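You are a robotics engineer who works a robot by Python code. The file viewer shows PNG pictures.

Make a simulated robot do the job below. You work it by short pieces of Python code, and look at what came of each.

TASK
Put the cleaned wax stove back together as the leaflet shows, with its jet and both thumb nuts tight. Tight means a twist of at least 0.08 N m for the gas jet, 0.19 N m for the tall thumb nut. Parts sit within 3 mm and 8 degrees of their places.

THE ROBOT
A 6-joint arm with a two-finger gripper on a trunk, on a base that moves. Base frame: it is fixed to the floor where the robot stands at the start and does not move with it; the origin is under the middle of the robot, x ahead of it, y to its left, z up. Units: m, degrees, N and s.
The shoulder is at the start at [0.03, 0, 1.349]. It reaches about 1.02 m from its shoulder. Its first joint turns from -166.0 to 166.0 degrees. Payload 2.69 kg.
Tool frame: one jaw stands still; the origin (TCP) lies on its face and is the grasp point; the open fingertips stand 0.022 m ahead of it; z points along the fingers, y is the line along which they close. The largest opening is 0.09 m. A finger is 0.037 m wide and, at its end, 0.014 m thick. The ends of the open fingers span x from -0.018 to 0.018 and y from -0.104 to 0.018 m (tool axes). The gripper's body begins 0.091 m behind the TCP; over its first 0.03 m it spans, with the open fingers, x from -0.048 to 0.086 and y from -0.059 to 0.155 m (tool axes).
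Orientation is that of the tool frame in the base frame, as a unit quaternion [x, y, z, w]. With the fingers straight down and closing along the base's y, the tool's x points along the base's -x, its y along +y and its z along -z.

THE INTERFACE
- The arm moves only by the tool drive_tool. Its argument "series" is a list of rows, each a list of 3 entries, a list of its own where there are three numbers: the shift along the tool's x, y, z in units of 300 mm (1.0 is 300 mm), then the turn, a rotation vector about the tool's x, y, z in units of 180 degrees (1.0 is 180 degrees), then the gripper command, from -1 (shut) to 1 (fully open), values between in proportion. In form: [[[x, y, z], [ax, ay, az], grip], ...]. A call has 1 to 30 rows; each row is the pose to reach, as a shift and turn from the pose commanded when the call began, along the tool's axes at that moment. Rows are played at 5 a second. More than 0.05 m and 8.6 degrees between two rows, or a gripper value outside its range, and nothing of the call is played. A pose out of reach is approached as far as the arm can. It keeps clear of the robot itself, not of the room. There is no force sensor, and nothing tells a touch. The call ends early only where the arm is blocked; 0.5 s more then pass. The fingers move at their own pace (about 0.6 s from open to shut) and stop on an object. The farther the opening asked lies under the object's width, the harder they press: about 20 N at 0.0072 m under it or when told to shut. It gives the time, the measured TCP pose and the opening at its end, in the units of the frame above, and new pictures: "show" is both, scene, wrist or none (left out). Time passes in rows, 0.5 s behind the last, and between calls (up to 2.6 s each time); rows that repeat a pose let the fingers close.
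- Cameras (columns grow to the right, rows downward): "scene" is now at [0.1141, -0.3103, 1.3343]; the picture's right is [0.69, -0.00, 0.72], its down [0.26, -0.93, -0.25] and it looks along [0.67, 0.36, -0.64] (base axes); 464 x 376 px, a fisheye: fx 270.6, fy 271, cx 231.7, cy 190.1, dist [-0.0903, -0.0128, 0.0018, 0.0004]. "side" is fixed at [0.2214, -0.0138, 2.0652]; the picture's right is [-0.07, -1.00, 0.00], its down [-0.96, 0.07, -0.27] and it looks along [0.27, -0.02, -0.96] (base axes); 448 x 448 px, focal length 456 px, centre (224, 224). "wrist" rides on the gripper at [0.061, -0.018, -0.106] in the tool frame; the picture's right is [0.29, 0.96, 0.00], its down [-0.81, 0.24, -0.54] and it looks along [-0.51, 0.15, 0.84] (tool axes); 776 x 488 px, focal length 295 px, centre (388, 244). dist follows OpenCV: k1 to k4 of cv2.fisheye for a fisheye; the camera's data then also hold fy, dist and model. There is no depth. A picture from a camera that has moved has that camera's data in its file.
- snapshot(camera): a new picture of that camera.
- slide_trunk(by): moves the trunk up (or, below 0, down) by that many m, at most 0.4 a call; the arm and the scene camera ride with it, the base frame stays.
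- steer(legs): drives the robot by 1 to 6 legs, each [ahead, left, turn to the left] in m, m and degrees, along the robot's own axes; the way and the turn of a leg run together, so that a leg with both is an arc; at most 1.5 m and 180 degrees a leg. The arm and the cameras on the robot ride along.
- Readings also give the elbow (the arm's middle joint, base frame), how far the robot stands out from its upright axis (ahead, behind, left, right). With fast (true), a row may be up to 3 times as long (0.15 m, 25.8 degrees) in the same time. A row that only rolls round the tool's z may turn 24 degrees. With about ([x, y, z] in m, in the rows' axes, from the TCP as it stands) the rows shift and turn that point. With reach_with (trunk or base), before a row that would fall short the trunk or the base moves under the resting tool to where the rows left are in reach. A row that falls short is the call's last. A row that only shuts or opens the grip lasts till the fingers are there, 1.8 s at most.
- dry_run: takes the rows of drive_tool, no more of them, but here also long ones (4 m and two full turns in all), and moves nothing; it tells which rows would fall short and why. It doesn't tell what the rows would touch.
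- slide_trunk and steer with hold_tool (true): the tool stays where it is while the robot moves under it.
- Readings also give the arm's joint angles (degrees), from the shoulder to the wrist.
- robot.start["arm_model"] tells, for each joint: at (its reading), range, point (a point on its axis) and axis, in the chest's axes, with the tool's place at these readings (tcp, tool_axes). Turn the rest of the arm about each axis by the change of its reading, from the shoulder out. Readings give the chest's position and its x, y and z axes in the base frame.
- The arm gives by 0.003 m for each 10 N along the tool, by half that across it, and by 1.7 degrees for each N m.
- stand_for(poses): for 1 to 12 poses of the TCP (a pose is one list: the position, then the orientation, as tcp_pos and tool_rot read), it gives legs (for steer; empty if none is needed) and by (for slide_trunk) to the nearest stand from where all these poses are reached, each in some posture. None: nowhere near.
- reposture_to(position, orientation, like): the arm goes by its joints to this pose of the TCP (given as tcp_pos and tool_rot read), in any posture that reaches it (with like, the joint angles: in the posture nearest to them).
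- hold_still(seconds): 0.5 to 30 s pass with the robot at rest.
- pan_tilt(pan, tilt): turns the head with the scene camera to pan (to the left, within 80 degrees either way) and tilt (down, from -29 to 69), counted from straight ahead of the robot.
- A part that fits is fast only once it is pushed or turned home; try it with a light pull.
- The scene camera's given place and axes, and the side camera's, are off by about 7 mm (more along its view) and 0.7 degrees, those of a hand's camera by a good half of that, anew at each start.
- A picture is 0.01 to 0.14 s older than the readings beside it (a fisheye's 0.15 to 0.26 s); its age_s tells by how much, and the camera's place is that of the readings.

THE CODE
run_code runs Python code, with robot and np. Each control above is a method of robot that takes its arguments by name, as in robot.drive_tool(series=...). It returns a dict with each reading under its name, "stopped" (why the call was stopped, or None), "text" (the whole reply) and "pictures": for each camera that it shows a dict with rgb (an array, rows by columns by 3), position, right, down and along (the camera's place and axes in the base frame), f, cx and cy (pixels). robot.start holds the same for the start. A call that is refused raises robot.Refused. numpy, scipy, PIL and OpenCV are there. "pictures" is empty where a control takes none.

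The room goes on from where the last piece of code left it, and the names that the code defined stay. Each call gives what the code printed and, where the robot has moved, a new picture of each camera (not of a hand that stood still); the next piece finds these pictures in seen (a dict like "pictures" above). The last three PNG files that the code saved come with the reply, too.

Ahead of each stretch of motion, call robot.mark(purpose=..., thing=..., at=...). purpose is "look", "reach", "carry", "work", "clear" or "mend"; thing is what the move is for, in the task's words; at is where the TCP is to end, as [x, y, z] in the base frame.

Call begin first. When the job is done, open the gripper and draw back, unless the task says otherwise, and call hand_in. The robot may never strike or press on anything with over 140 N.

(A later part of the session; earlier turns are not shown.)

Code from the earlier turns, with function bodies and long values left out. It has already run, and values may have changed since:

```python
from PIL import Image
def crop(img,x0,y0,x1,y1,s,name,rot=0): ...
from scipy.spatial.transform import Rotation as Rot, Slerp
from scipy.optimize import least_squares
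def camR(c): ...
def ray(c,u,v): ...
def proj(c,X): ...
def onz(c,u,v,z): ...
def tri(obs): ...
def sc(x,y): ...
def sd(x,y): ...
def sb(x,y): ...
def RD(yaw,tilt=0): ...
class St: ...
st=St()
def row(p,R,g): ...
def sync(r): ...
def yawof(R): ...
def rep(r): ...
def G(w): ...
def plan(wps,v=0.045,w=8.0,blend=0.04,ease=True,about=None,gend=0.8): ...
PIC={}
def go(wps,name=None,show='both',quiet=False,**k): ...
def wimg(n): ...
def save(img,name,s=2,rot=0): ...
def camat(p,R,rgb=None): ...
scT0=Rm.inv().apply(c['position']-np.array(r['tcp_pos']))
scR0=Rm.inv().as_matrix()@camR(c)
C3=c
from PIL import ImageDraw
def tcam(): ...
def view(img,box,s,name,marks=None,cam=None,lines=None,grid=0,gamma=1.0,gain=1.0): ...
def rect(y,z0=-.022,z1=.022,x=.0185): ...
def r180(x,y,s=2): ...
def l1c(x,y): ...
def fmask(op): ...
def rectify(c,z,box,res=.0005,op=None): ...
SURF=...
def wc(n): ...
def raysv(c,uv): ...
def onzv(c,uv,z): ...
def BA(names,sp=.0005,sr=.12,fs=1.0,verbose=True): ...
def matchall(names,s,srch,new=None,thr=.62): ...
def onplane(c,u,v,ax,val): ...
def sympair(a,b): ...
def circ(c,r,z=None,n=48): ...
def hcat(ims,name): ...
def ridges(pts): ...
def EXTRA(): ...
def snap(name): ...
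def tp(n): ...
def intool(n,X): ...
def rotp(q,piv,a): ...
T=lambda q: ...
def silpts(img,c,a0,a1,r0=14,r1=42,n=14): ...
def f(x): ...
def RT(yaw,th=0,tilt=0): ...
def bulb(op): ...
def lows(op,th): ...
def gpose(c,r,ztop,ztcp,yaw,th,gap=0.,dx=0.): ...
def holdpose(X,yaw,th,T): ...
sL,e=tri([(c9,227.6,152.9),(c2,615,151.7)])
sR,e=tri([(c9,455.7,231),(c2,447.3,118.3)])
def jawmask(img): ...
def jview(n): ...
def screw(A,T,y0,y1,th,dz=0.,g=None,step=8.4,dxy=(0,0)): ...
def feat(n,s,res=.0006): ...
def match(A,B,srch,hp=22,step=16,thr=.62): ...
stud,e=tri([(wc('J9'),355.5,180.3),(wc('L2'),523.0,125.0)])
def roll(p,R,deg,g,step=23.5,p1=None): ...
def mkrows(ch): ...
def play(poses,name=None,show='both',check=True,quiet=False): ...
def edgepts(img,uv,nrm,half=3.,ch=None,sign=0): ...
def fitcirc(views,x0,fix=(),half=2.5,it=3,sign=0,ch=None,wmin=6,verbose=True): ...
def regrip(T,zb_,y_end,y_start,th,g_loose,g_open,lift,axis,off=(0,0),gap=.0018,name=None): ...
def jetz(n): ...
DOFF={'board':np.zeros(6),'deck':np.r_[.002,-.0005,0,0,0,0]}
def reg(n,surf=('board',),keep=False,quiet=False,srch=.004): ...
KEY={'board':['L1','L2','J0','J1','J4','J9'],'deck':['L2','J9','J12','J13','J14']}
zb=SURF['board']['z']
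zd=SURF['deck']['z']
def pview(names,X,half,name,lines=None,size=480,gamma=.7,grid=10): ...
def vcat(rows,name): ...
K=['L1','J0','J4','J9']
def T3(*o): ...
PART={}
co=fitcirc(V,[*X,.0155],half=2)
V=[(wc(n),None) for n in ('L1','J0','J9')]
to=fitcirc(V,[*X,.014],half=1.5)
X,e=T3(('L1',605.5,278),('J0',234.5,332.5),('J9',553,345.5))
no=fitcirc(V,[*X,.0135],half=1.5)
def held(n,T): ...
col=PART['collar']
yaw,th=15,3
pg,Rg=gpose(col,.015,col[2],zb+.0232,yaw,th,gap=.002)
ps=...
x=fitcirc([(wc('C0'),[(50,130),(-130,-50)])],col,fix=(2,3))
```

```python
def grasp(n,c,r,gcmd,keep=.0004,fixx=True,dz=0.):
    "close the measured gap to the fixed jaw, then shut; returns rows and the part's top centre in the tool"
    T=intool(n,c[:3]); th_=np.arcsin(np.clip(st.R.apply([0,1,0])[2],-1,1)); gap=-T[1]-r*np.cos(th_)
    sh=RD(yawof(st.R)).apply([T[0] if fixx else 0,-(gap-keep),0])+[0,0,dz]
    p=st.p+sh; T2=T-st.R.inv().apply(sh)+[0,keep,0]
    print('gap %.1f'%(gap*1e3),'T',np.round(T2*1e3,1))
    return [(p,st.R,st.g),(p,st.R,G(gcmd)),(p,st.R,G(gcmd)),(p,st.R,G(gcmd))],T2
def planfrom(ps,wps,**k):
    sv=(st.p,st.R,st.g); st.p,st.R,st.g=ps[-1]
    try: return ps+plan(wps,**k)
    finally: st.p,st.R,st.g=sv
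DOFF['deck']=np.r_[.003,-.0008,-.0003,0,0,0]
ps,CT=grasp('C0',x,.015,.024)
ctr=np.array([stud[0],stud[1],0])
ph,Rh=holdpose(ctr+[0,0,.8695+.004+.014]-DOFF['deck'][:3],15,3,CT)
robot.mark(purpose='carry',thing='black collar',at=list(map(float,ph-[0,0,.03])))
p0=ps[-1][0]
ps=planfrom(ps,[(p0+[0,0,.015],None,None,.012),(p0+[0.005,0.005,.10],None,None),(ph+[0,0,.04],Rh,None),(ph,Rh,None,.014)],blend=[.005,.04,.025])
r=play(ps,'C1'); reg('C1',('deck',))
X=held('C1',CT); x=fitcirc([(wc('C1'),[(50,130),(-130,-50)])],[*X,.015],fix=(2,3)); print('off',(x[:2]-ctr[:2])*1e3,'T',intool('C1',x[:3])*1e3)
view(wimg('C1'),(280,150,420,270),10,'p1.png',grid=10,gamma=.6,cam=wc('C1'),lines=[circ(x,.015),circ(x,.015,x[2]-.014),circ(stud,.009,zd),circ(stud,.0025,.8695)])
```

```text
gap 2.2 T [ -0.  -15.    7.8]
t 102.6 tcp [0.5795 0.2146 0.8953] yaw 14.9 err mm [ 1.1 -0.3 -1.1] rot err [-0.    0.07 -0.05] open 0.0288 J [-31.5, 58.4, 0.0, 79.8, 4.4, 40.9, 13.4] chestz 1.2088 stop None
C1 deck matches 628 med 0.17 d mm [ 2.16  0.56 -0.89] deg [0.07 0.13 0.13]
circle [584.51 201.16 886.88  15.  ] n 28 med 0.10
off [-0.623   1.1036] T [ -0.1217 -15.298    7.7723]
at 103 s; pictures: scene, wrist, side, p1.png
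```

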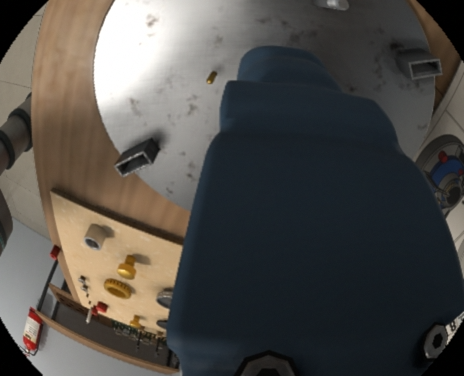

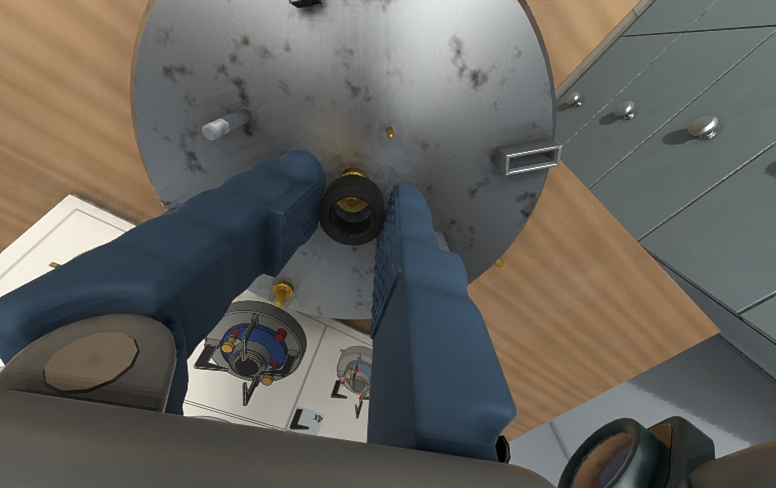

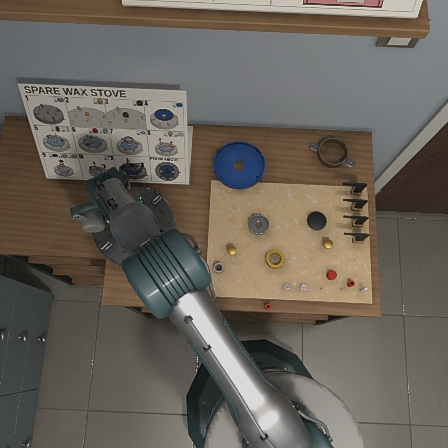

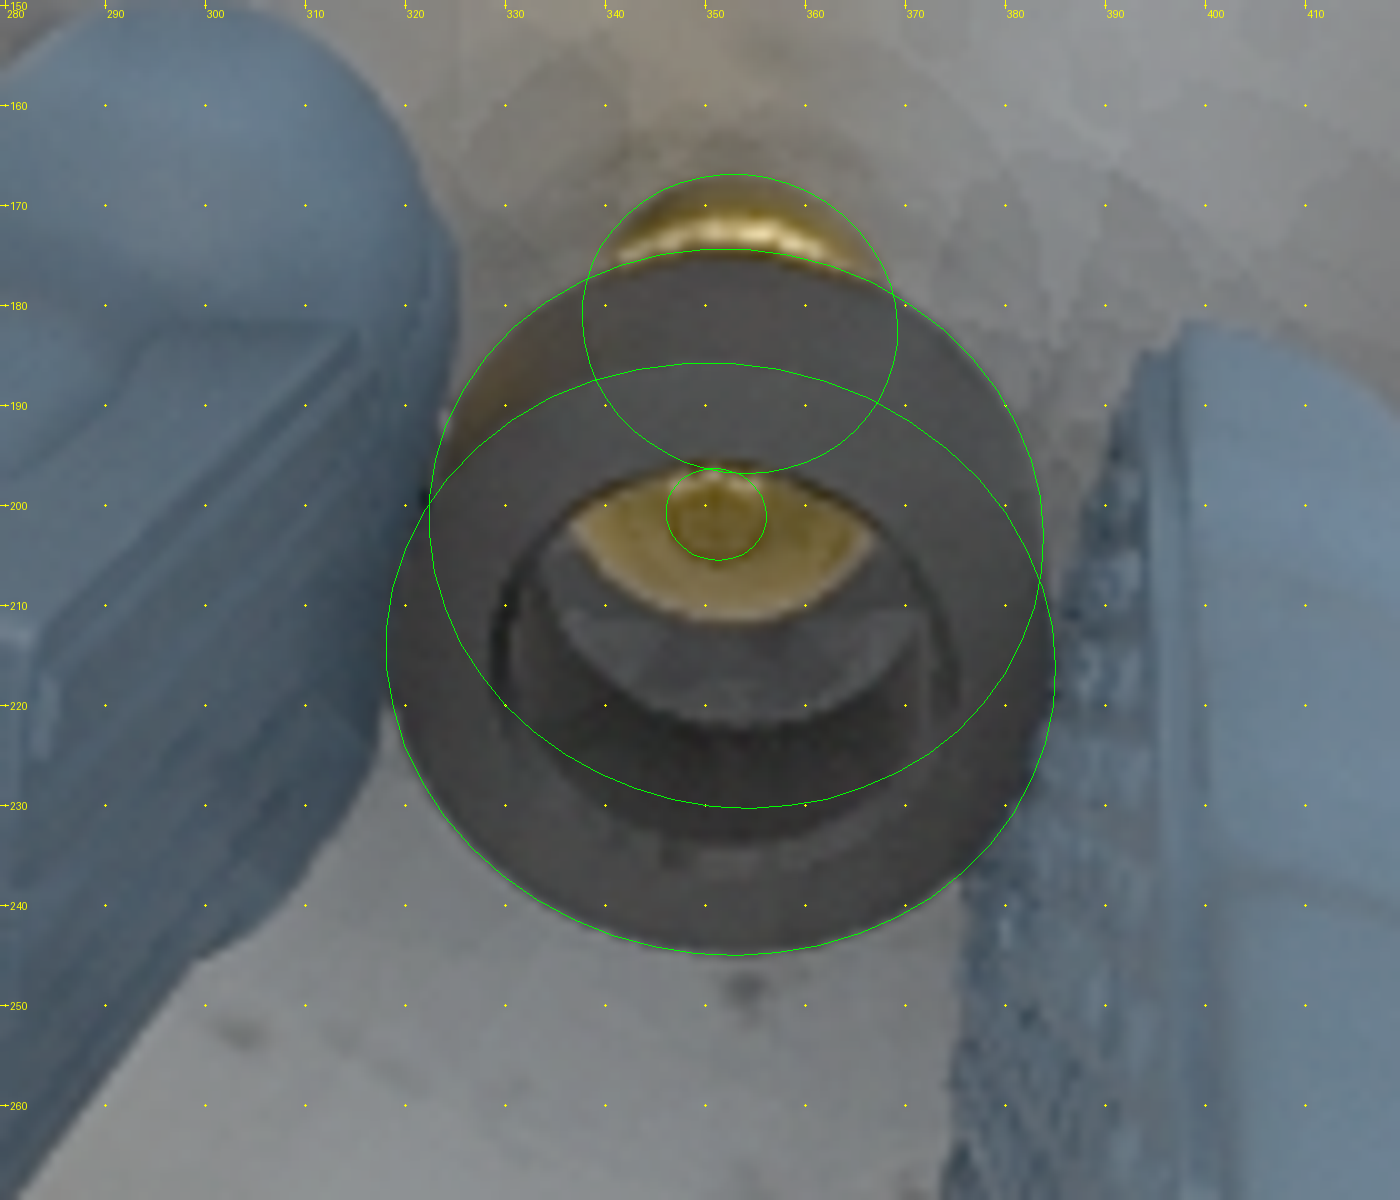

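```python
CT=intool('C1',x[:3]); d=ctr+[0,0,zd+.014-.0006]-x[:3]
p1=st.p+[d[0],d[1],-.003]; p2=st.p+d
r=go([(p1,None,None,.003),(p2,None,None,.005)],'C2',blend=.001,ease=False); reg('C2',('deck',))
X=held('C2',CT); x=fitcirc([(wc('C2'),[(50,130),(-130,-50)])],[*X,.015],fix=(2,3)); print('off',(x[:2]-ctr[:2])*1e3,'bottom above deck',(x[2]-.014-zd)*1e3)
view(wimg('C2'),(280,150,420,270),8,'p1.png',grid=10,gamma=.6,cam=wc('C2'),lines=[circ(stud,.015,zd),circ(stud,.015,zd+.014),circ(stud,.0025,.8695)])
```

```text
t 104.4 tcp [0.5812 0.2121 0.8679] yaw 14.9 err mm [ 2.2 -1.7  1. ] rot err [-0.    0.07 -0.05] open 0.0288 J [-31.4, 61.3, 0.0, 78.8, 4.6, 39.0, 13.0] chestz 1.2088 stop None
C2 deck matches 614 med 0.18 d mm [2.3  0.75 0.01] deg [0.06 0.15 0.12]
circle [585.28 200.21 858.34  15.  ] n 28 med 0.11
off [0.1446 0.1476] bottom above deck 0.3067349085928983
at 104 s; pictures: scene, wrist, side, p1.png
```

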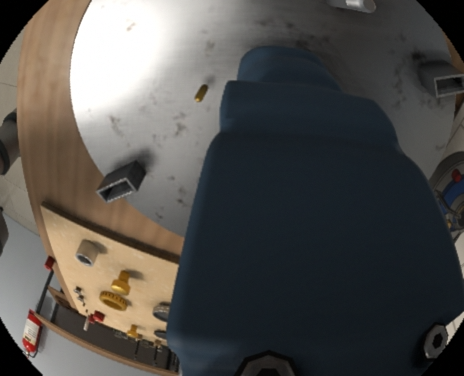

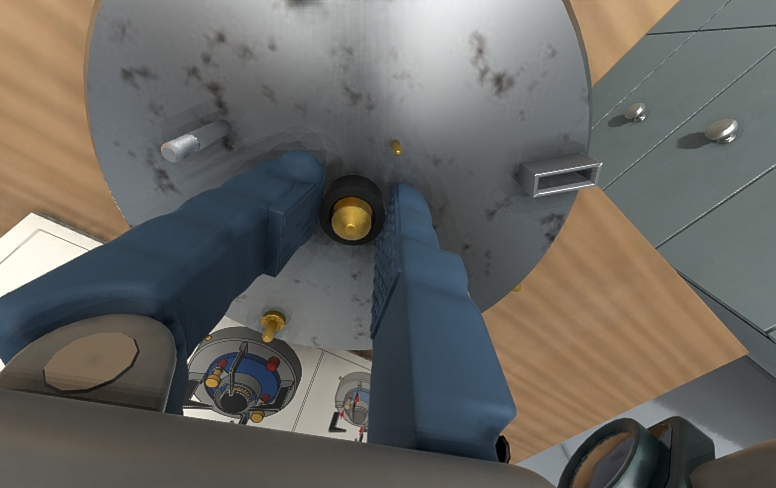

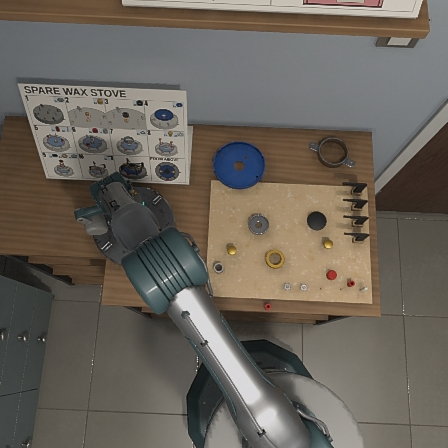

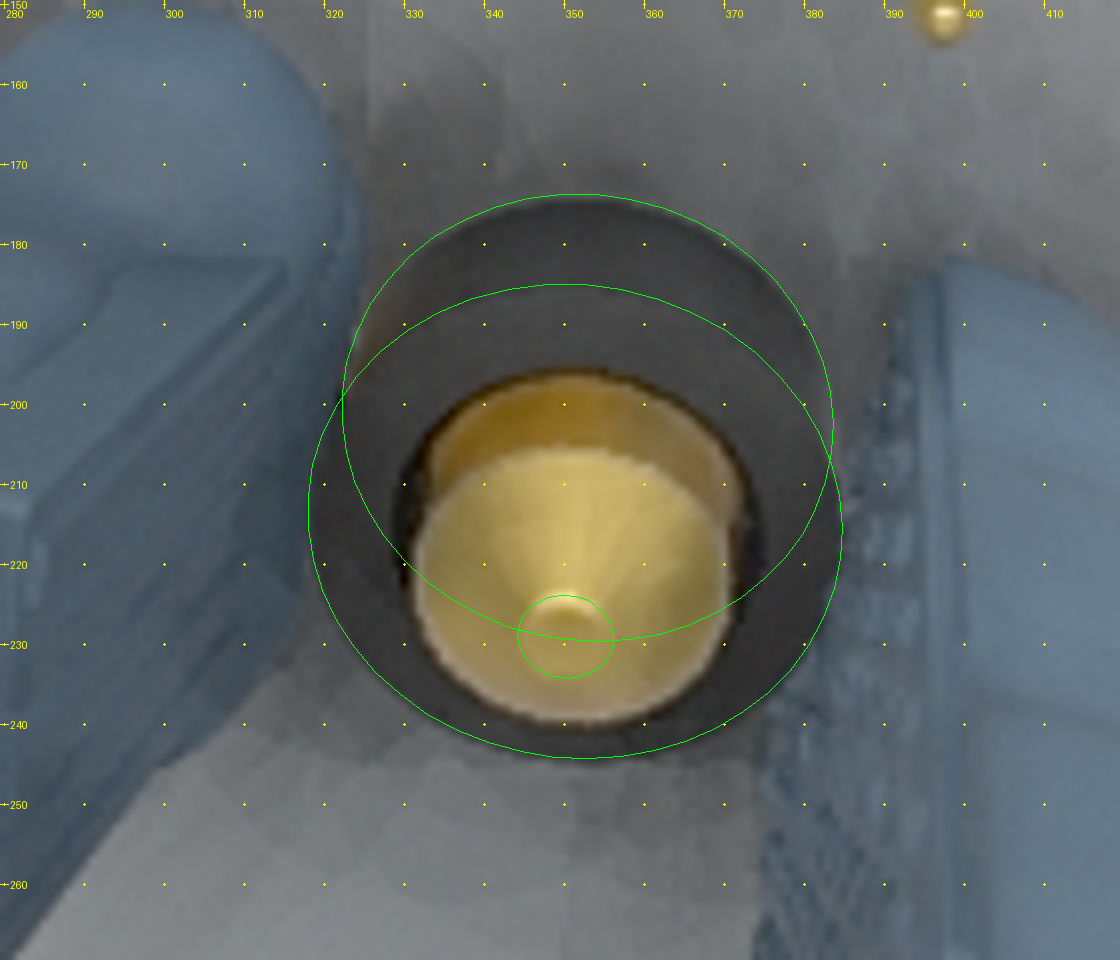

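```python
KEY['deck'].append('C2')
def alias(n,new,s):
    PIC[new]={k:v for k,v in PIC[n].items() if k!='d'}; reg(new,(s,))
for n in ('J12','J24','J28'): alias(n,n+'b','board')
Xt=(.755,-.11,.81)
vcat([pview(['J9','J24b','J28b'],Xt,.075,None,size=640,grid=20),pview(['L3','J0','J1'],Xt,.075,None,size=640,grid=20)],'p1.png')
vcat([[view(wimg('L2'),(370,350,420,420),1,None)],],'p3.png')
crop(wimg('L2'),290,360,400,450,10,'p2.png',180)
```

```text
J12b board matches 1549 med 0.13 d mm [-0.39  0.36  0.28] deg [-0.02 -0.06  0.06]
J24b board matches 1390 med 0.11 d mm [ 0.55  0.58 -0.13] deg [-0.15 -0.18 -0.01]
J28b board matches 35 med 0.19 d mm [ 0.49  0.62 -0.39] deg [-0.23 -0.05 -0.09]
at 104 s; pictures: p1.png, p3.png, p2.png
```

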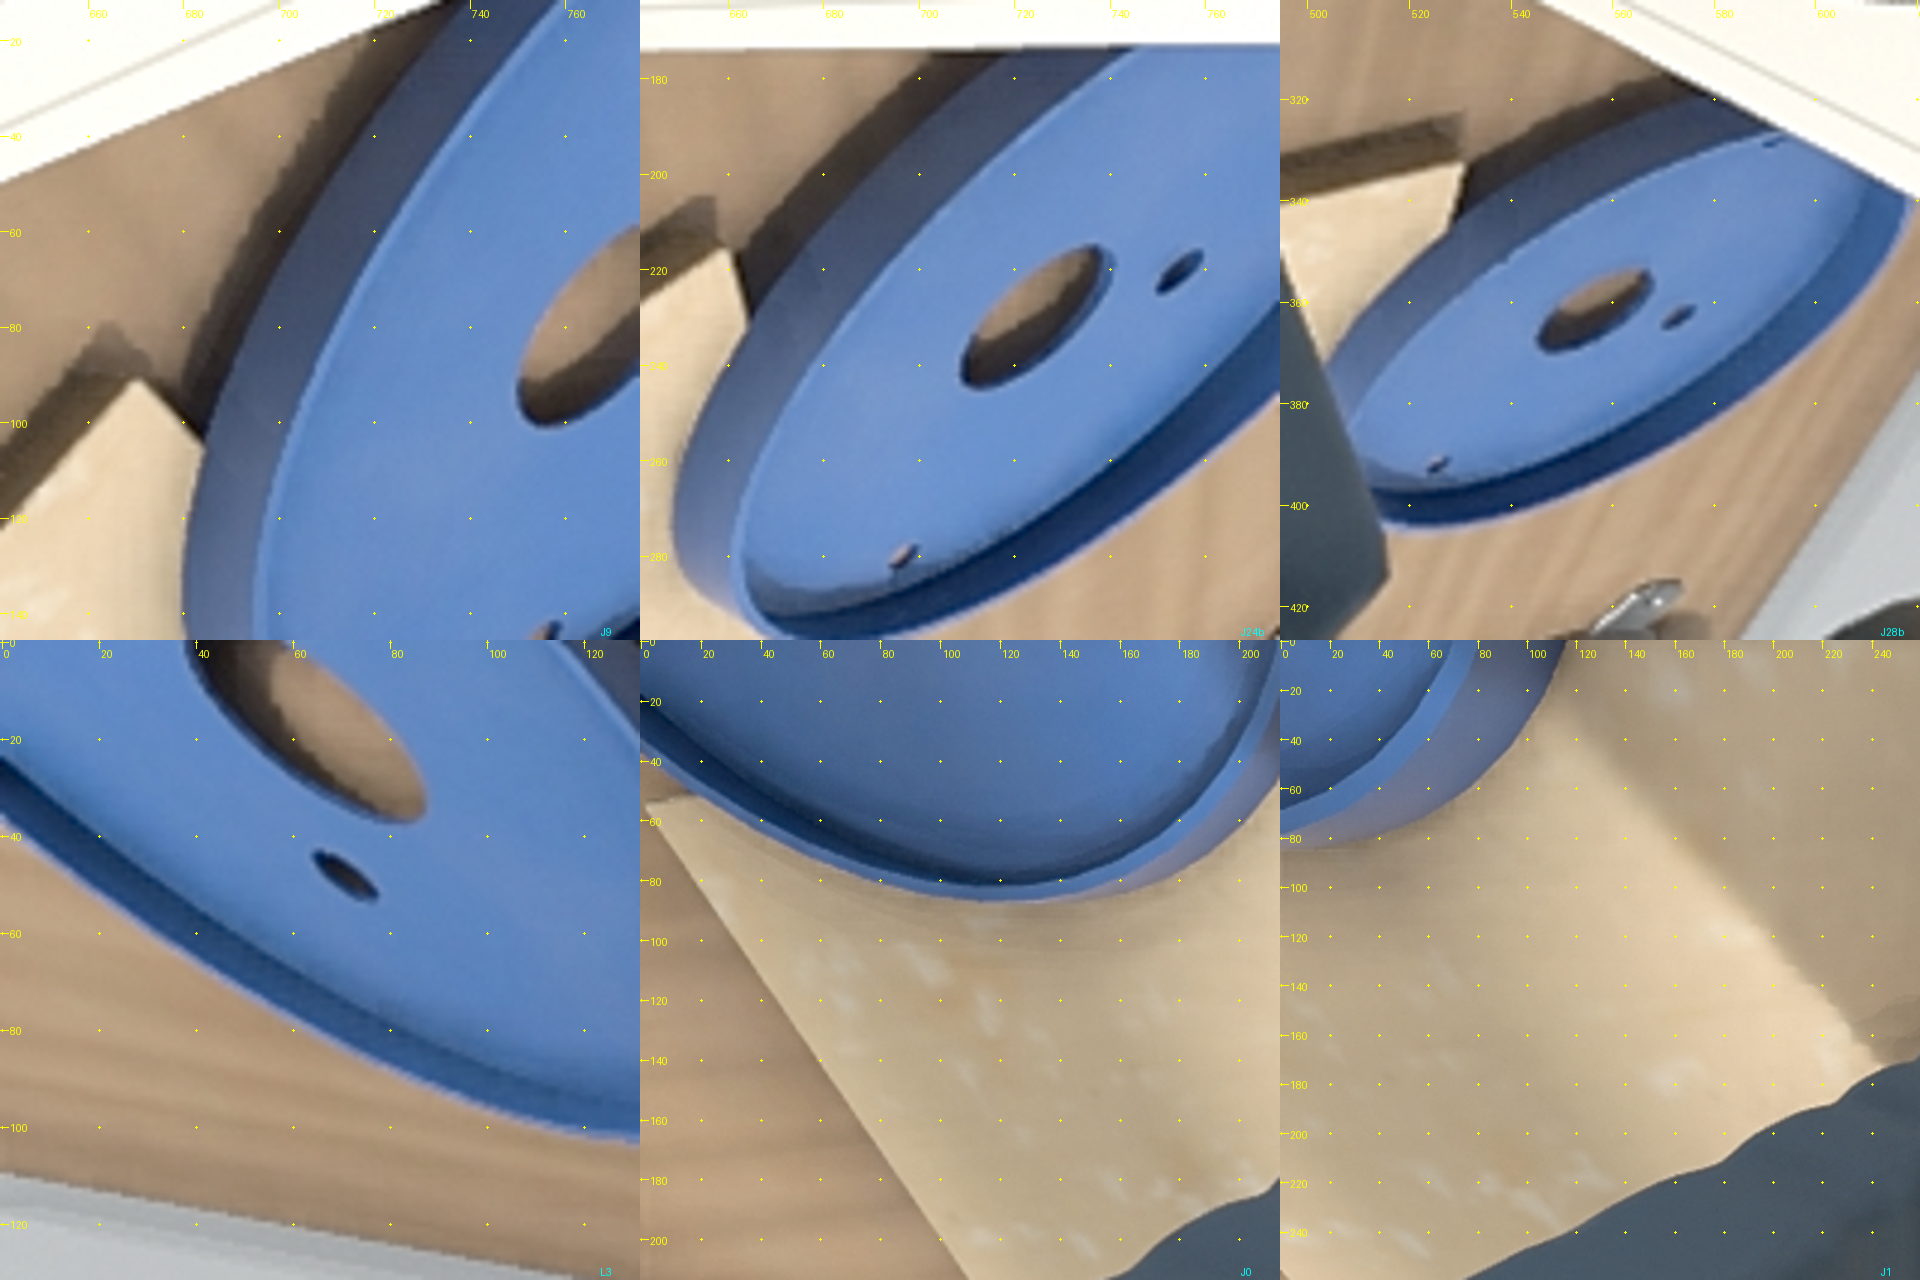

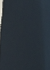

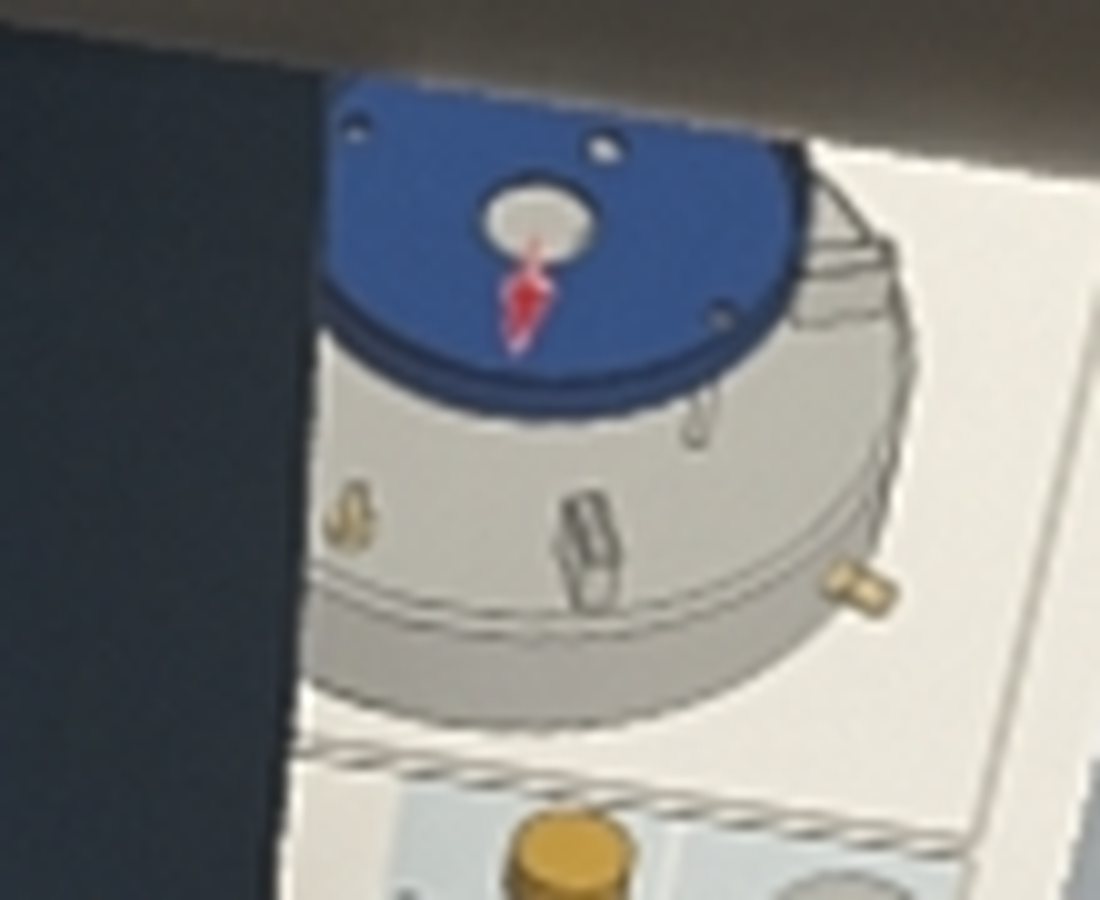

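```python
def circ3(C,R,r,z=0.,n=73,c2=(0,0)):
    a=np.linspace(0,2*np.pi,n); return np.array(C)+R.apply(np.c_[c2[0]+r*np.cos(a),c2[1]+r*np.sin(a),np.full(n,z)])
def fitmodel(x0,free,model,obs,halfs=(4,2.5,1.5),wmin=5,prior=None,verbose=True):
    "model(x)->{name: closed 3D polyline}; obs: [(cam,name,angle ranges or None,sign,ch,mask)]"
    x=np.array(x0,float); free=list(free)
    for half in halfs:
        M=model(x); E=[]
        for ob in obs:
            c,k,rg=ob[:3]; sign=ob[3] if len(ob)>3 else 0; ch=ob[4] if len(ob)>4 else None
            uv=proj(c,M[k])[:-1]; tg=np.roll(uv,-1,0)-np.roll(uv,1,0); n=np.c_[tg[:,1],-tg[:,0]]; n/=np.linalg.norm(n,axis=1,keepdims=True)+1e-12
            n*=np.sign(((uv-uv.mean(0))*n).sum(1))[:,None]; a=np.degrees(np.arctan2(-n[:,1],n[:,0]))
            ok=(uv[:,0]>4)&(uv[:,0]<771)&(uv[:,1]>4)&(uv[:,1]<483)
            if c.get('fm') is not None: ui=np.clip(uv,0,[775,487]).astype(int); ok&=c['fm'][ui[:,1],ui[:,0]]==0
            if rg is not None:
                kk=np.zeros(len(a),bool)
                for a0,a1 in np.reshape(rg,(-1,2)): kk|=((a-a0)%360)<=(a1-a0)
                ok&=kk
            idx=np.where(ok)[0]
            if len(idx)==0: continue
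            p,w=edgepts(c['rgb'],uv[idx],n[idx],half,ch,sign); g=w>wmin; E.append((c,k,idx[g],p[g],n[idx][g]))
        def f(q):
            y=x.copy(); y[free]=q; M=model(y)
            r_=np.concatenate([((proj(c,M[k][i])-p)*n).sum(1) for c,k,i,p,n in E if len(i)])
            s=.3*half/1.5; r_=np.sign(r_)*np.sqrt(np.log1p((r_/s)**2))*s
            return r_ if prior is None else np.r_[r_,prior(y)]
        o=least_squares(f,x[free],x_scale=.001); x[free]=o.x
    if verbose: print('fit n',len(o.fun),'med %.2f'%np.median(abs(o.fun)))
    return x
def wcm(n): c=wc(n); c['fm']=fmask(PIC[n]['r']['opening']); return c
hi,e=T3(('J24b',754.5,220.5),('J28b',572.7,363),('L3',71,48)); print('ign hole',hi,e)
hA,e=T3(('J24b',696.5,280),('J28b',525.5,392),('L2',157,184)); print('A',hA,e)
hB,e=T3(('J28b',591,328.5),('L3',148,66)); print('B',hB,e,'mid',(hA+hB)/2,np.linalg.norm(hA-hB))
def trayR(x): return Rot.from_rotvec([x[3],x[4],0])*Rot.from_euler('z',x[5])
def traym(x):
    C=x[:3];R=trayR(x); Ro,H,t,fl,rc,rs,ri,a_s,a_i=x[6:15]
    return {'top':circ3(C,R,Ro,H,145),'topin':circ3(C,R,Ro-t,H,145),'bot':circ3(C,R,Ro,0,145),'flo':circ3(C,R,Ro-t,fl,145),'c':circ3(C,R,rc,fl),'cb':circ3(C,R,rc,0),
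            'A':circ3(C,R,rs,fl,25,(0,a_s)),'B':circ3(C,R,rs,fl,25,(0,-a_s)),'I':circ3(C,R,ri,fl,25,(-a_i,0)),
            'Ab':circ3(C,R,rs,0,25,(0,a_s)),'Bb':circ3(C,R,rs,0,25,(0,-a_s)),'Ib':circ3(C,R,ri,0,25,(-a_i,0))}
C=(hA+hB)/2; n_=np.cross(hA-C,hi-C); n_/=np.linalg.norm(n_)*np.sign(n_[2]); print(n_)
tx=np.array([*(C-[0,0,.002]),-n_[1],n_[0],np.arctan2(*(C-hi)[[1,0]]),.075,.011,.002,.002,.016,.0036,.0048,.0635,.0355]); print(np.degrees(tx[3:6]))
def tshow(x,names,name,size=640,half=.08):
    M=traym(x); ims=pview(names,x[:3],half,None,lines=[M[k] for k in ('top','bot','c','A','B','I')],size=size,grid=0); return ims
vcat([tshow(tx,['J9','J24b','J28b'],None),tshow(tx,['L3','J0','L2'],None)],'p1.png')
```

```text
ign hole [ 0.7803 -0.1311  0.805 ] [0.0014, 0.0009, 0.0019]
A [ 0.7152 -0.1587  0.8103] [0.0002, 0.0005, 0.0003]
B [ 0.7914 -0.0615  0.8043] [0.0007, 0.0007] mid [ 0.7533 -0.1101  0.8073] 0.12365265881159253
[ 0.0824 -0.0036  0.9966]
[  0.2082   4.7222 142.2364]
at 104 s; pictures: p1.png
```

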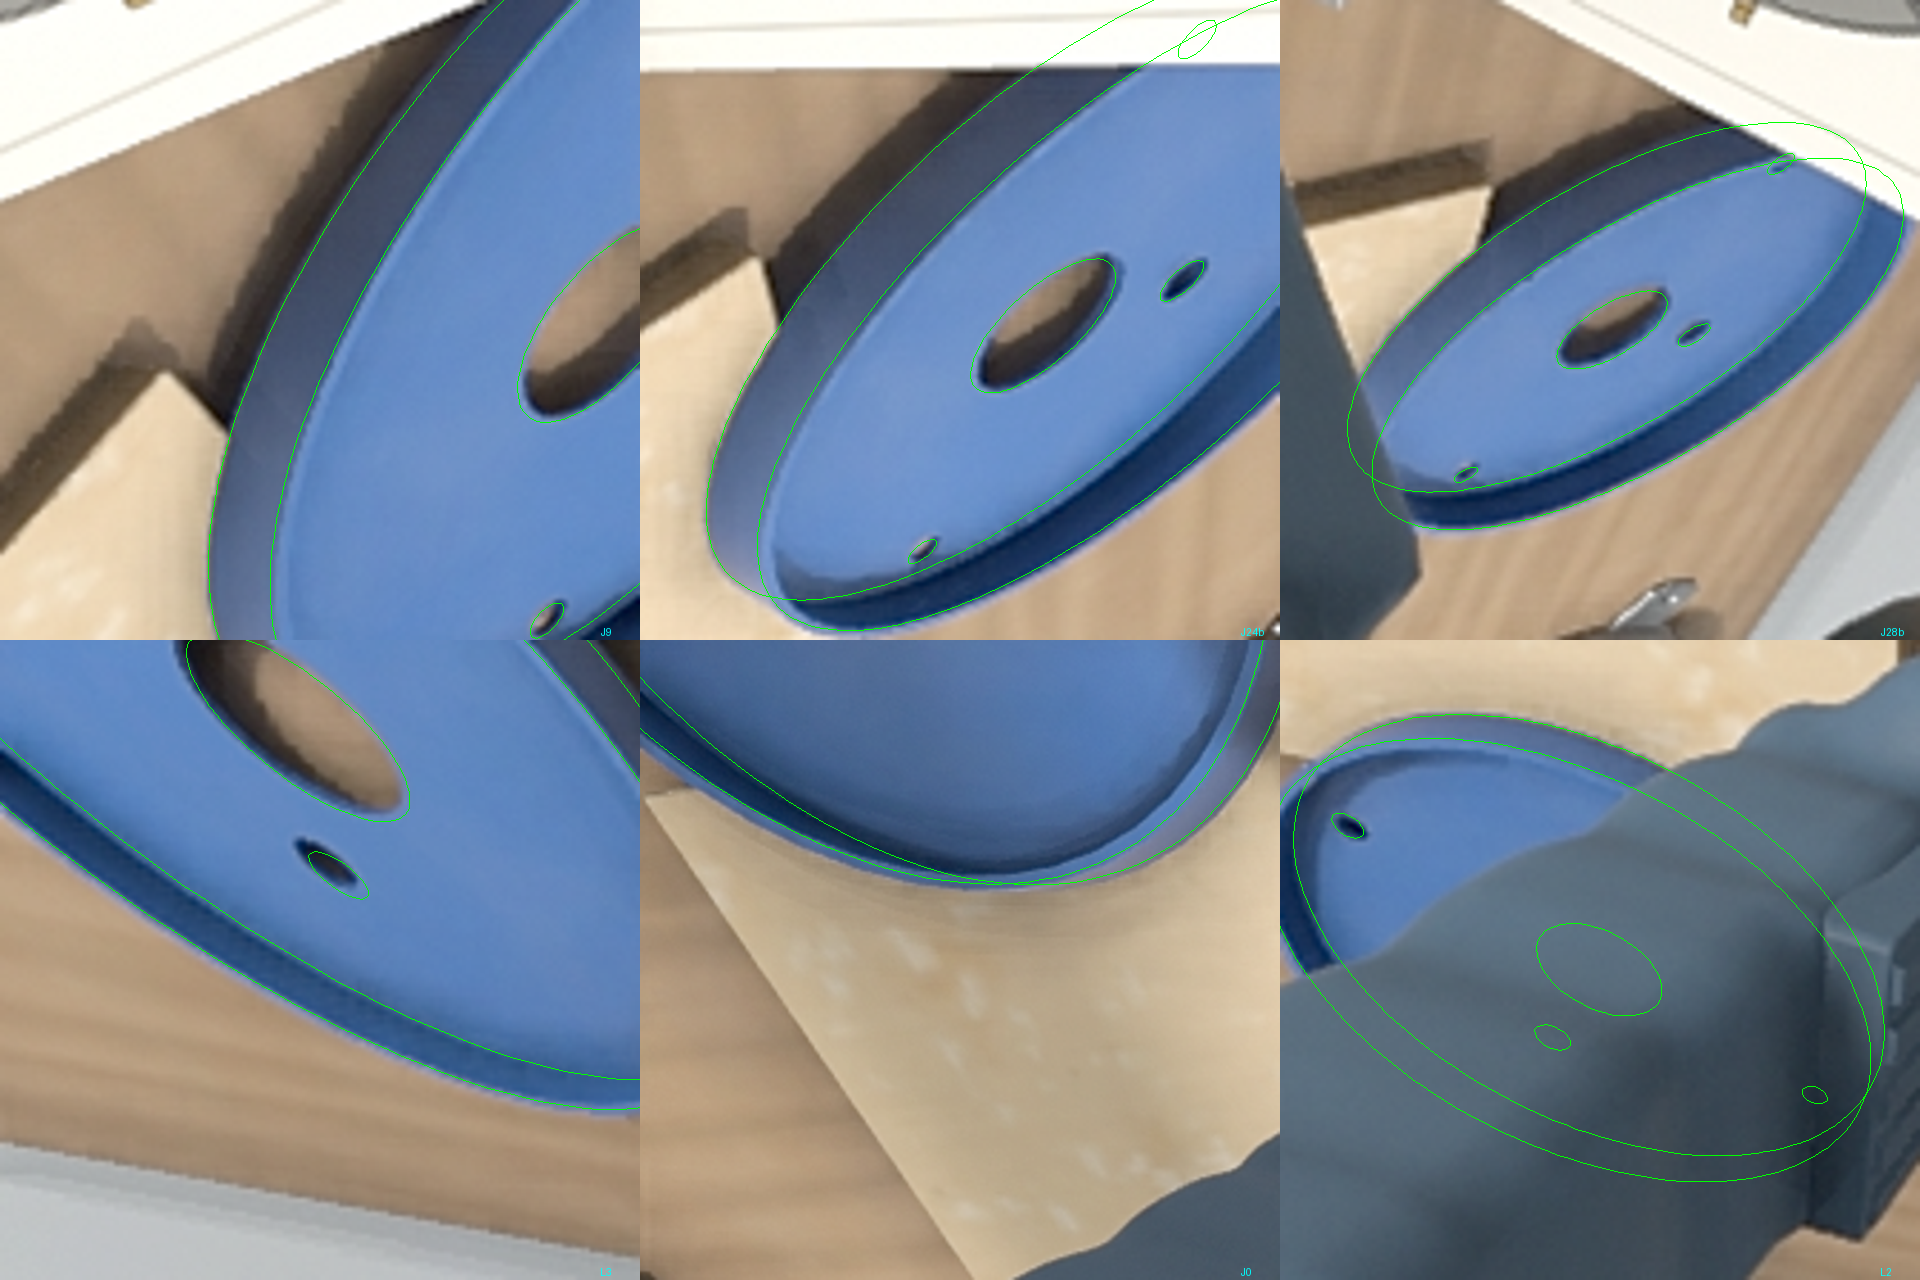

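```python
BL=(-1,0,1.)
obs=[(wcm('J24b'),'top',(-130,-20),-1,BL),(wcm('J24b'),'bot',(150,215),-1,BL),(wcm('J24b'),'top',(120,180),-1),(wcm('J24b'),'c',(90,200),1,BL),(wcm('J24b'),'cb',(-90,0),1,BL),(wcm('J24b'),'I',(80,200),1),(wcm('J24b'),'topin',(-110,-30),1),
     (wcm('J9'),'bot',(165,215),-1,BL),(wcm('J9'),'top',(130,200),-1),(wcm('J9'),'top',(-130,-70),-1,BL),(wcm('J9'),'c',(110,190),1,BL),
     (wcm('J28b'),'top',(-100,-25),-1,BL),(wcm('J28b'),'top',(115,150),-1),(wcm('J28b'),'c',(70,180),1,BL),(wcm('J28b'),'I',(70,180),1),
     (wcm('J0'),'top',(-150,-95),-1,BL),(wcm('J0'),'bot',(-70,-20),-1,BL),(wcm('J0'),'topin',(-140,-20),1),(wcm('J1'),'bot',(-80,-25),-1,BL),(wcm('J1'),'topin',(-70,-20),1),(wcm('J4'),'bot',(-80,-25),-1,BL),(wcm('J4'),'topin',(-70,-20),1),
     (wcm('L2'),'bot',(50,130),-1,BL),(wcm('L2'),'top',(160,215),-1,BL),(wcm('L2'),'topin',(70,200),1),(wcm('L2'),'A',(20,140),1),(wcm('L1'),'top',(-40,20),-1,BL)]
tx=fitmodel(tx,[0,1,2,3,4,5,6,7,8,9,10,12],traym,obs,halfs=(2.5,2,1.5),wmin=3)
print(np.round(tx*1e3,2),np.degrees(tx[3:6])); M=traym(tx); print('lowest',M['bot'][:,2].min())
vcat([tshow(tx,['J9','J24b','J28b'],None),tshow(tx,['J4','J0','L2'],None)],'p1.png')
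a0=np.arctan2(*(sL-sR)[[1,0]])-np.pi/2
def loc(r,a,z,t=0.): b=a0+np.radians(a); return np.array([stud[0]+r*np.cos(b)-t*np.sin(b),stud[1]+r*np.sin(b)+t*np.cos(b),z])
vcat([pview(['J13','J14','L2'],loc(.096,-45,.855),.022,None,size=600),pview(['J14','L2','C2'],loc(.096,135,.855),.022,None,size=600)],'p2.png')
```

```text
fit n 629 med 0.17
[ 754.11 -109.86  805.78    8.83   89.93 2470.57   76.95   11.72    2.59    2.11   16.61    3.6     5.29   63.5    35.5 ] [  0.506    5.1528 141.5535]
lowest 0.7988398622427498
at 104 s; pictures: p1.png, p2.png
```

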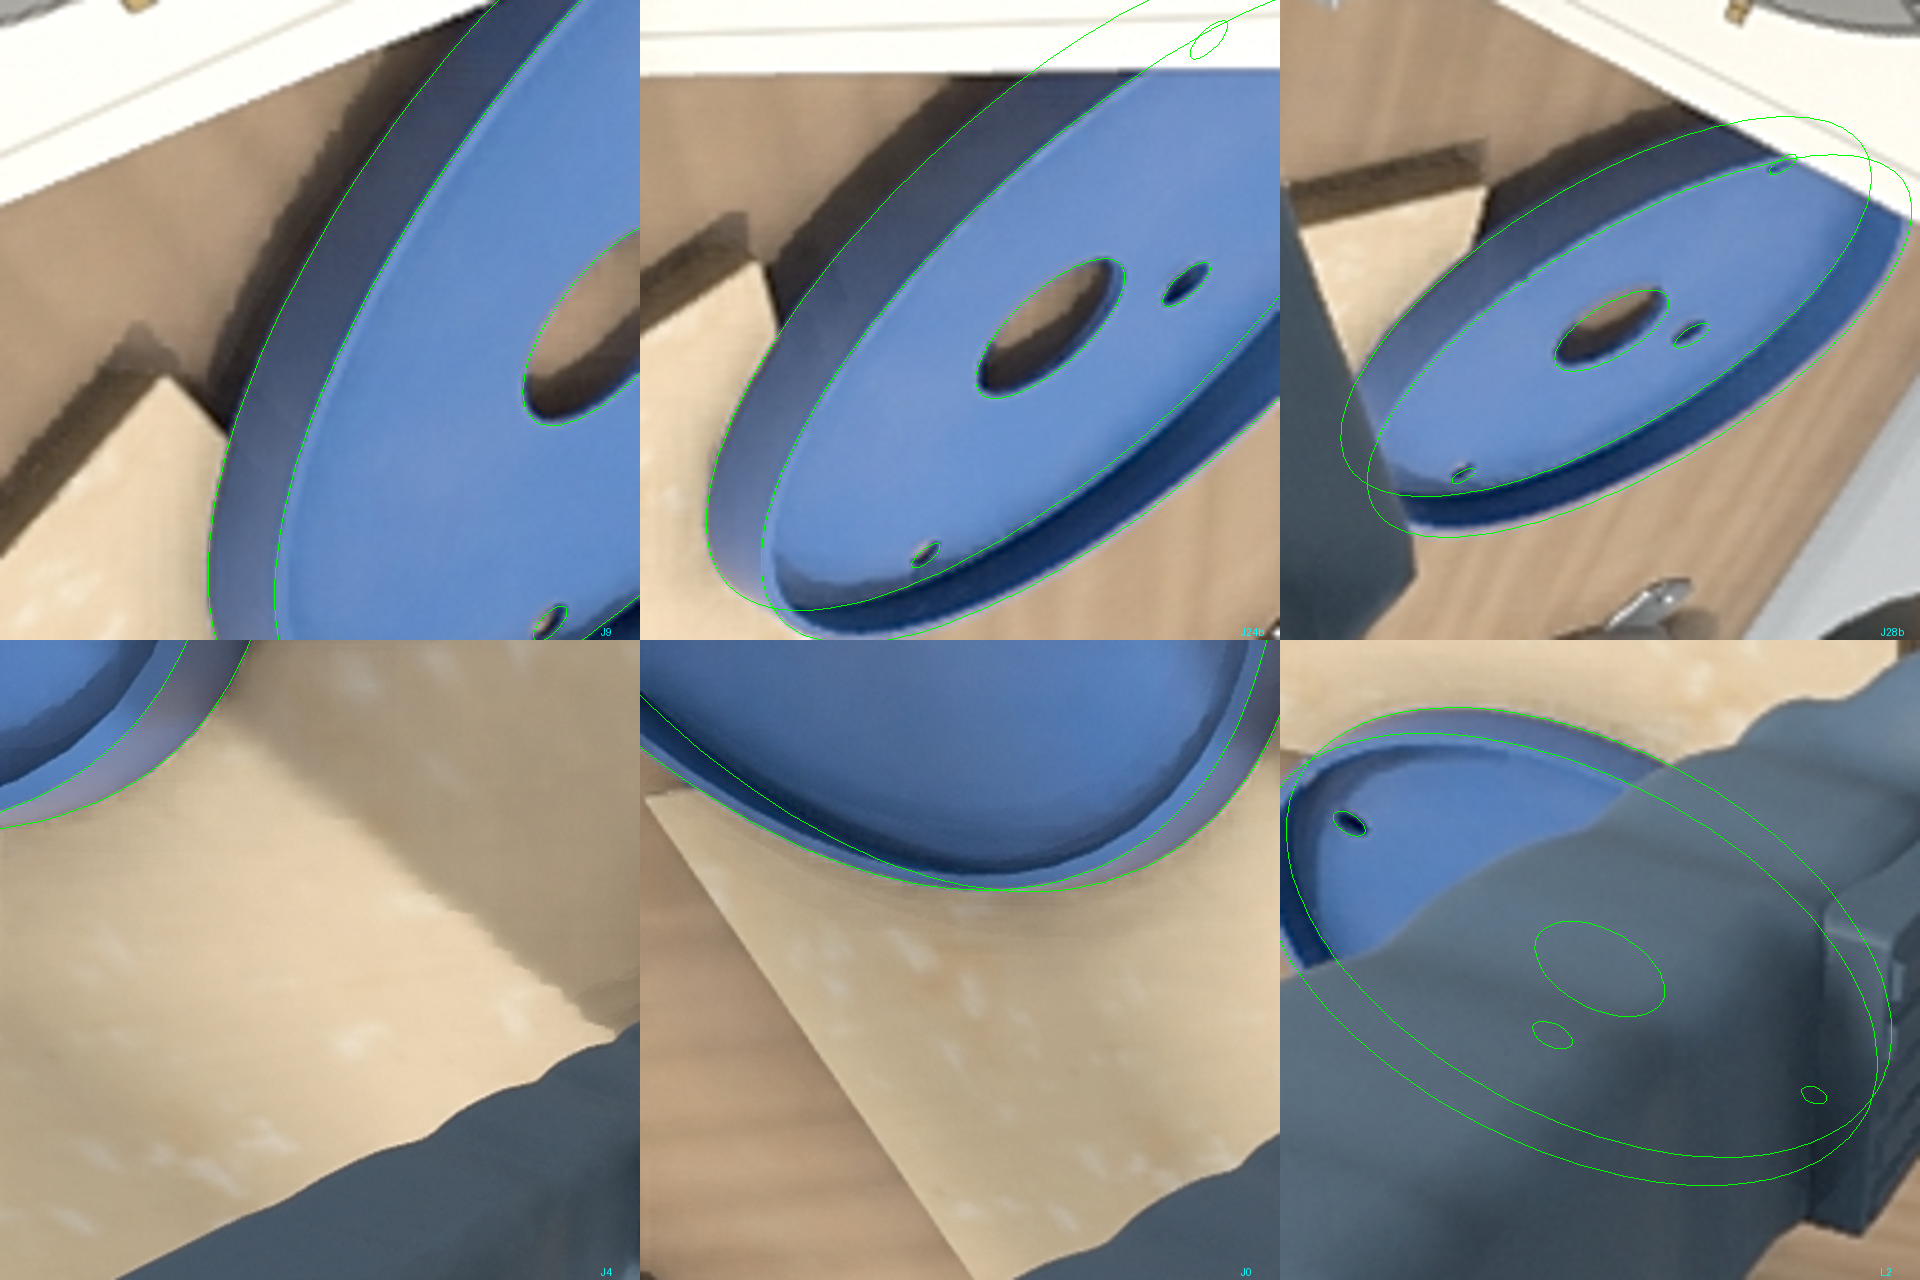

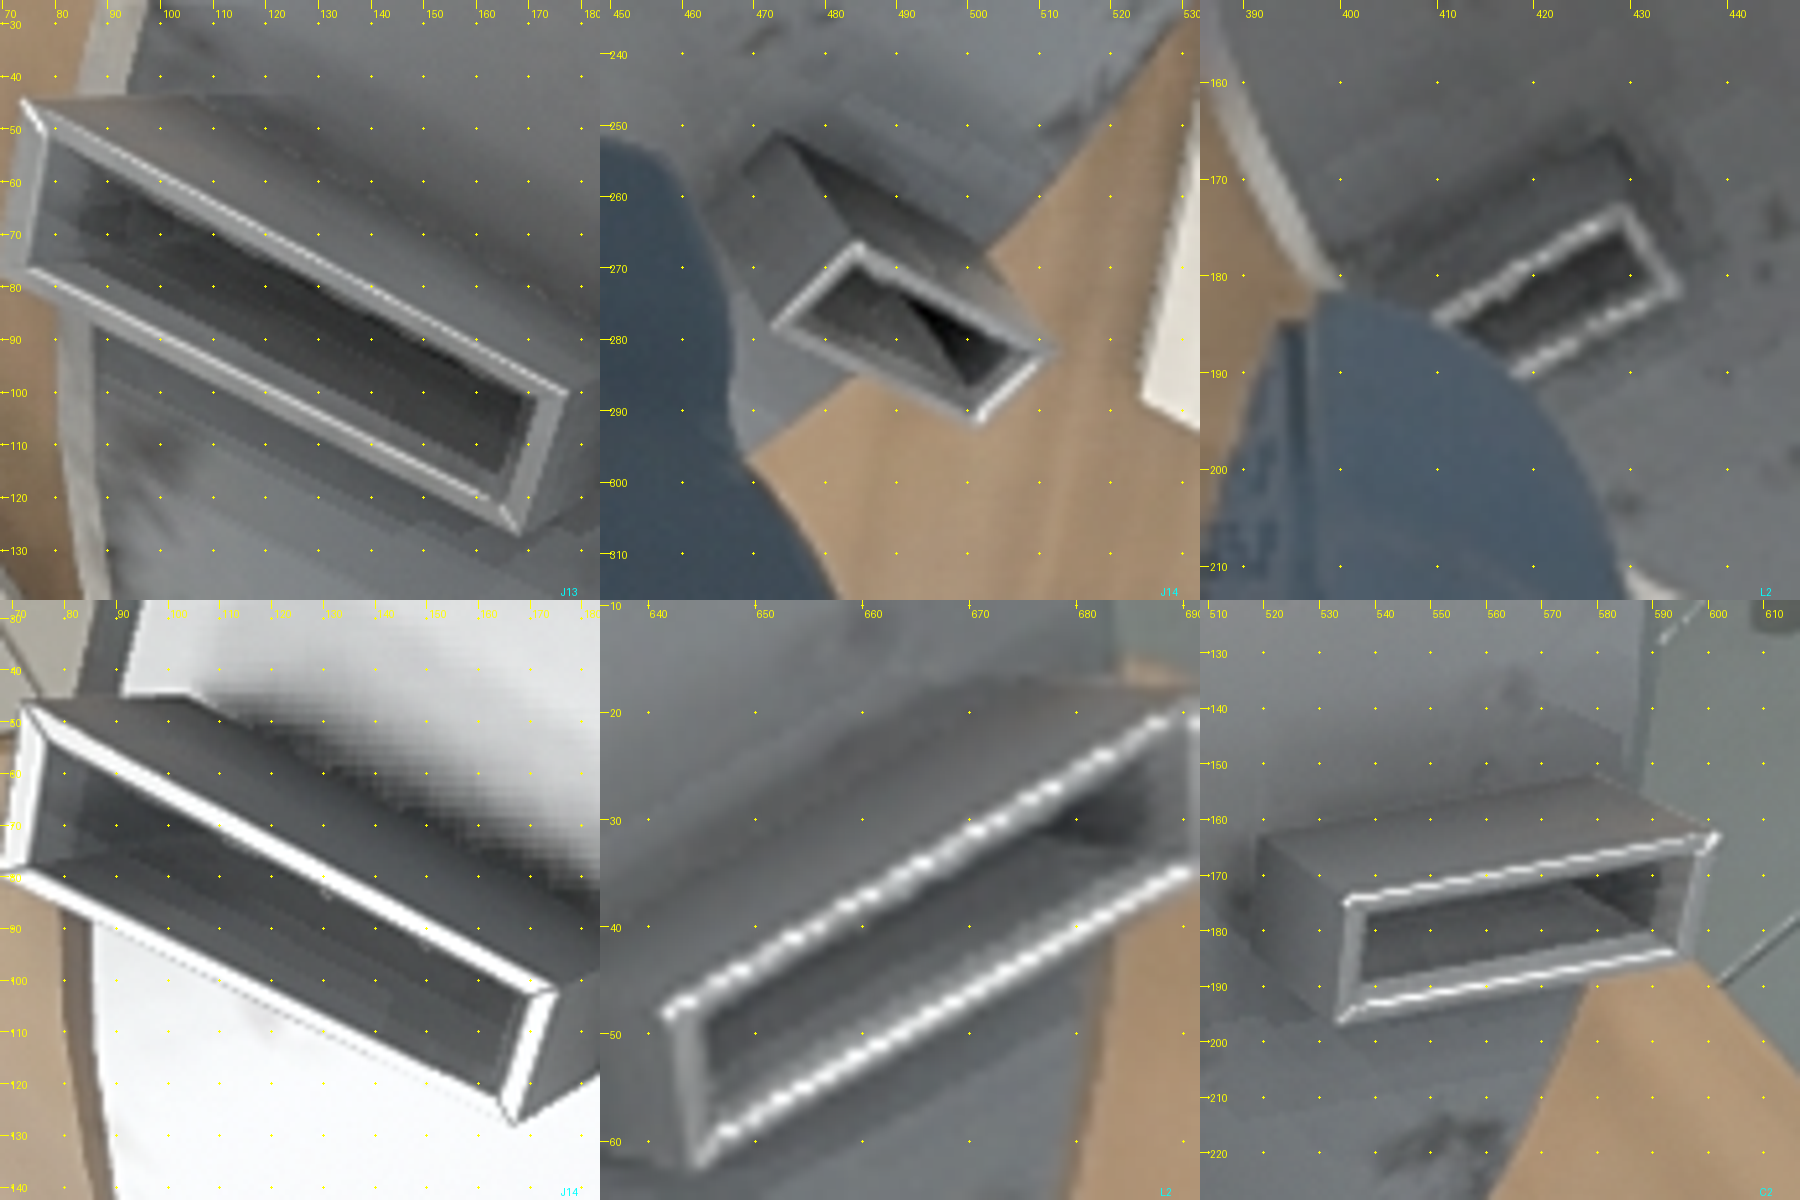

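```python
def toloc(X): d=np.array(X)-stud; c_,s_=np.cos(a0),np.sin(a0); return np.array([c_*d[0]+s_*d[1],-s_*d[0]+c_*d[1],X[2]-zd])
for o_ in [(('J14',175.8,101.8),('L2',644.8,62.6),('C2',533.5,196.8)),(('J14',167,128.5),('L2',641.3,47.8),('C2',534,174.2)),(('J14',71,46),('C2',597.5,186)),(('J14',67.5,80),('C2',602.3,162))]:
    X,e=T3(*o_); l=toloc(X); b=np.radians(135); print(np.round([l[0]*np.cos(b)+l[1]*np.sin(b),-l[0]*np.sin(b)+l[1]*np.cos(b),l[2]],4)*1e3,e)
tc=tcam()
print('fixed finger outline, near side')
for uv in [(398,182),(415,188),(425,200),(431,222),(439,249),(457,254),(466,275),(467,296),(490,350),(516,412)]:
    print(uv,[np.round(onplane(tc,*uv,0,x)[1:]*1e3,1) for x in (.012,.016,.020)])
# head camera, in the tool frame
hc=dict(C3); hc.update(position=scT0,right=scR0[:,0],down=scR0[:,1],along=scR0[:,2])
img=PIC['C0']['r']['pictures']['scene']['rgb']
view(img,(150,20,464,376),4,'p1.png',grid=20,gamma=.6,cam=hc,lines=[np.array([(-.0185,.018,.022),(.0185,.018,.022),(.0185,0,.022),(-.0185,0,.022),(-.0185,.018,.022),(-.0185,.018,-.04),(.0185,.018,-.04),(.0185,.018,.022)])])
bc=[onz(wc('J9'),670.5,91,zb),onz(wc('J0'),2,53,zb),onz(wc('J0'),228,18,zb),onz(wc('J0'),340,1,zb),onz(wc('L1'),722,199,zb)]; print(np.array(bc))
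```

```text
[80.8 -5.2 16.3] [0.0003, 0.0002, 0.0001]
[80.5  5.3 15.8] [0.0002, 0.0, 0.0002]
[108.3  -5.3  16.4] [0.0001, 0.0001]
[108.1   5.4  16.2] [0.0001, 0.0001]
fixed finger outline, near side
(398, 182) [array([ 3.5, 36.1]), array([ 1.9, 24.4]), array([ 0.2, 12.8])]
(415, 188) [array([12.8, 34.5]), array([10.4, 23. ]), array([ 8. , 11.4])]
(425, 200) [array([16.9, 21.8]), array([14.2, 11.3]), array([11.5,  0.7])]
(431, 222) [array([17., -1.]), array([14.3, -9.7]), array([ 11.6, -18.5])]
(439, 249) [array([ 17.4, -21.7]), array([ 14.7, -28.8]), array([ 12. , -35.9])]
(457, 254) [array([ 24.5, -21.9]), array([ 21.2, -29. ]), array([ 17.9, -36.1])]
(466, 275) [array([ 25.1, -34. ]), array([ 21.8, -40.2]), array([ 18.4, -46.3])]
(467, 296) [array([ 22.8, -45. ]), array([ 19.6, -50.2]), array([ 16.5, -55.5])]
(490, 350) [array([ 24.2, -63.9]), array([ 21. , -67.7]), array([ 17.7, -71.4])]
(516, 412) [array([ 25.3, -78.7]), array([ 21.9, -81.3]), array([ 18.6, -83.8])]
[[ 0.713  -0.0233  0.81  ]
 [ 0.7133 -0.026   0.81  ]
 [ 0.6977 -0.1629  0.81  ]
 [ 0.6905 -0.2255  0.81  ]
 [ 0.3759  0.0119  0.81  ]]
at 104 s; pictures: p1.png
```

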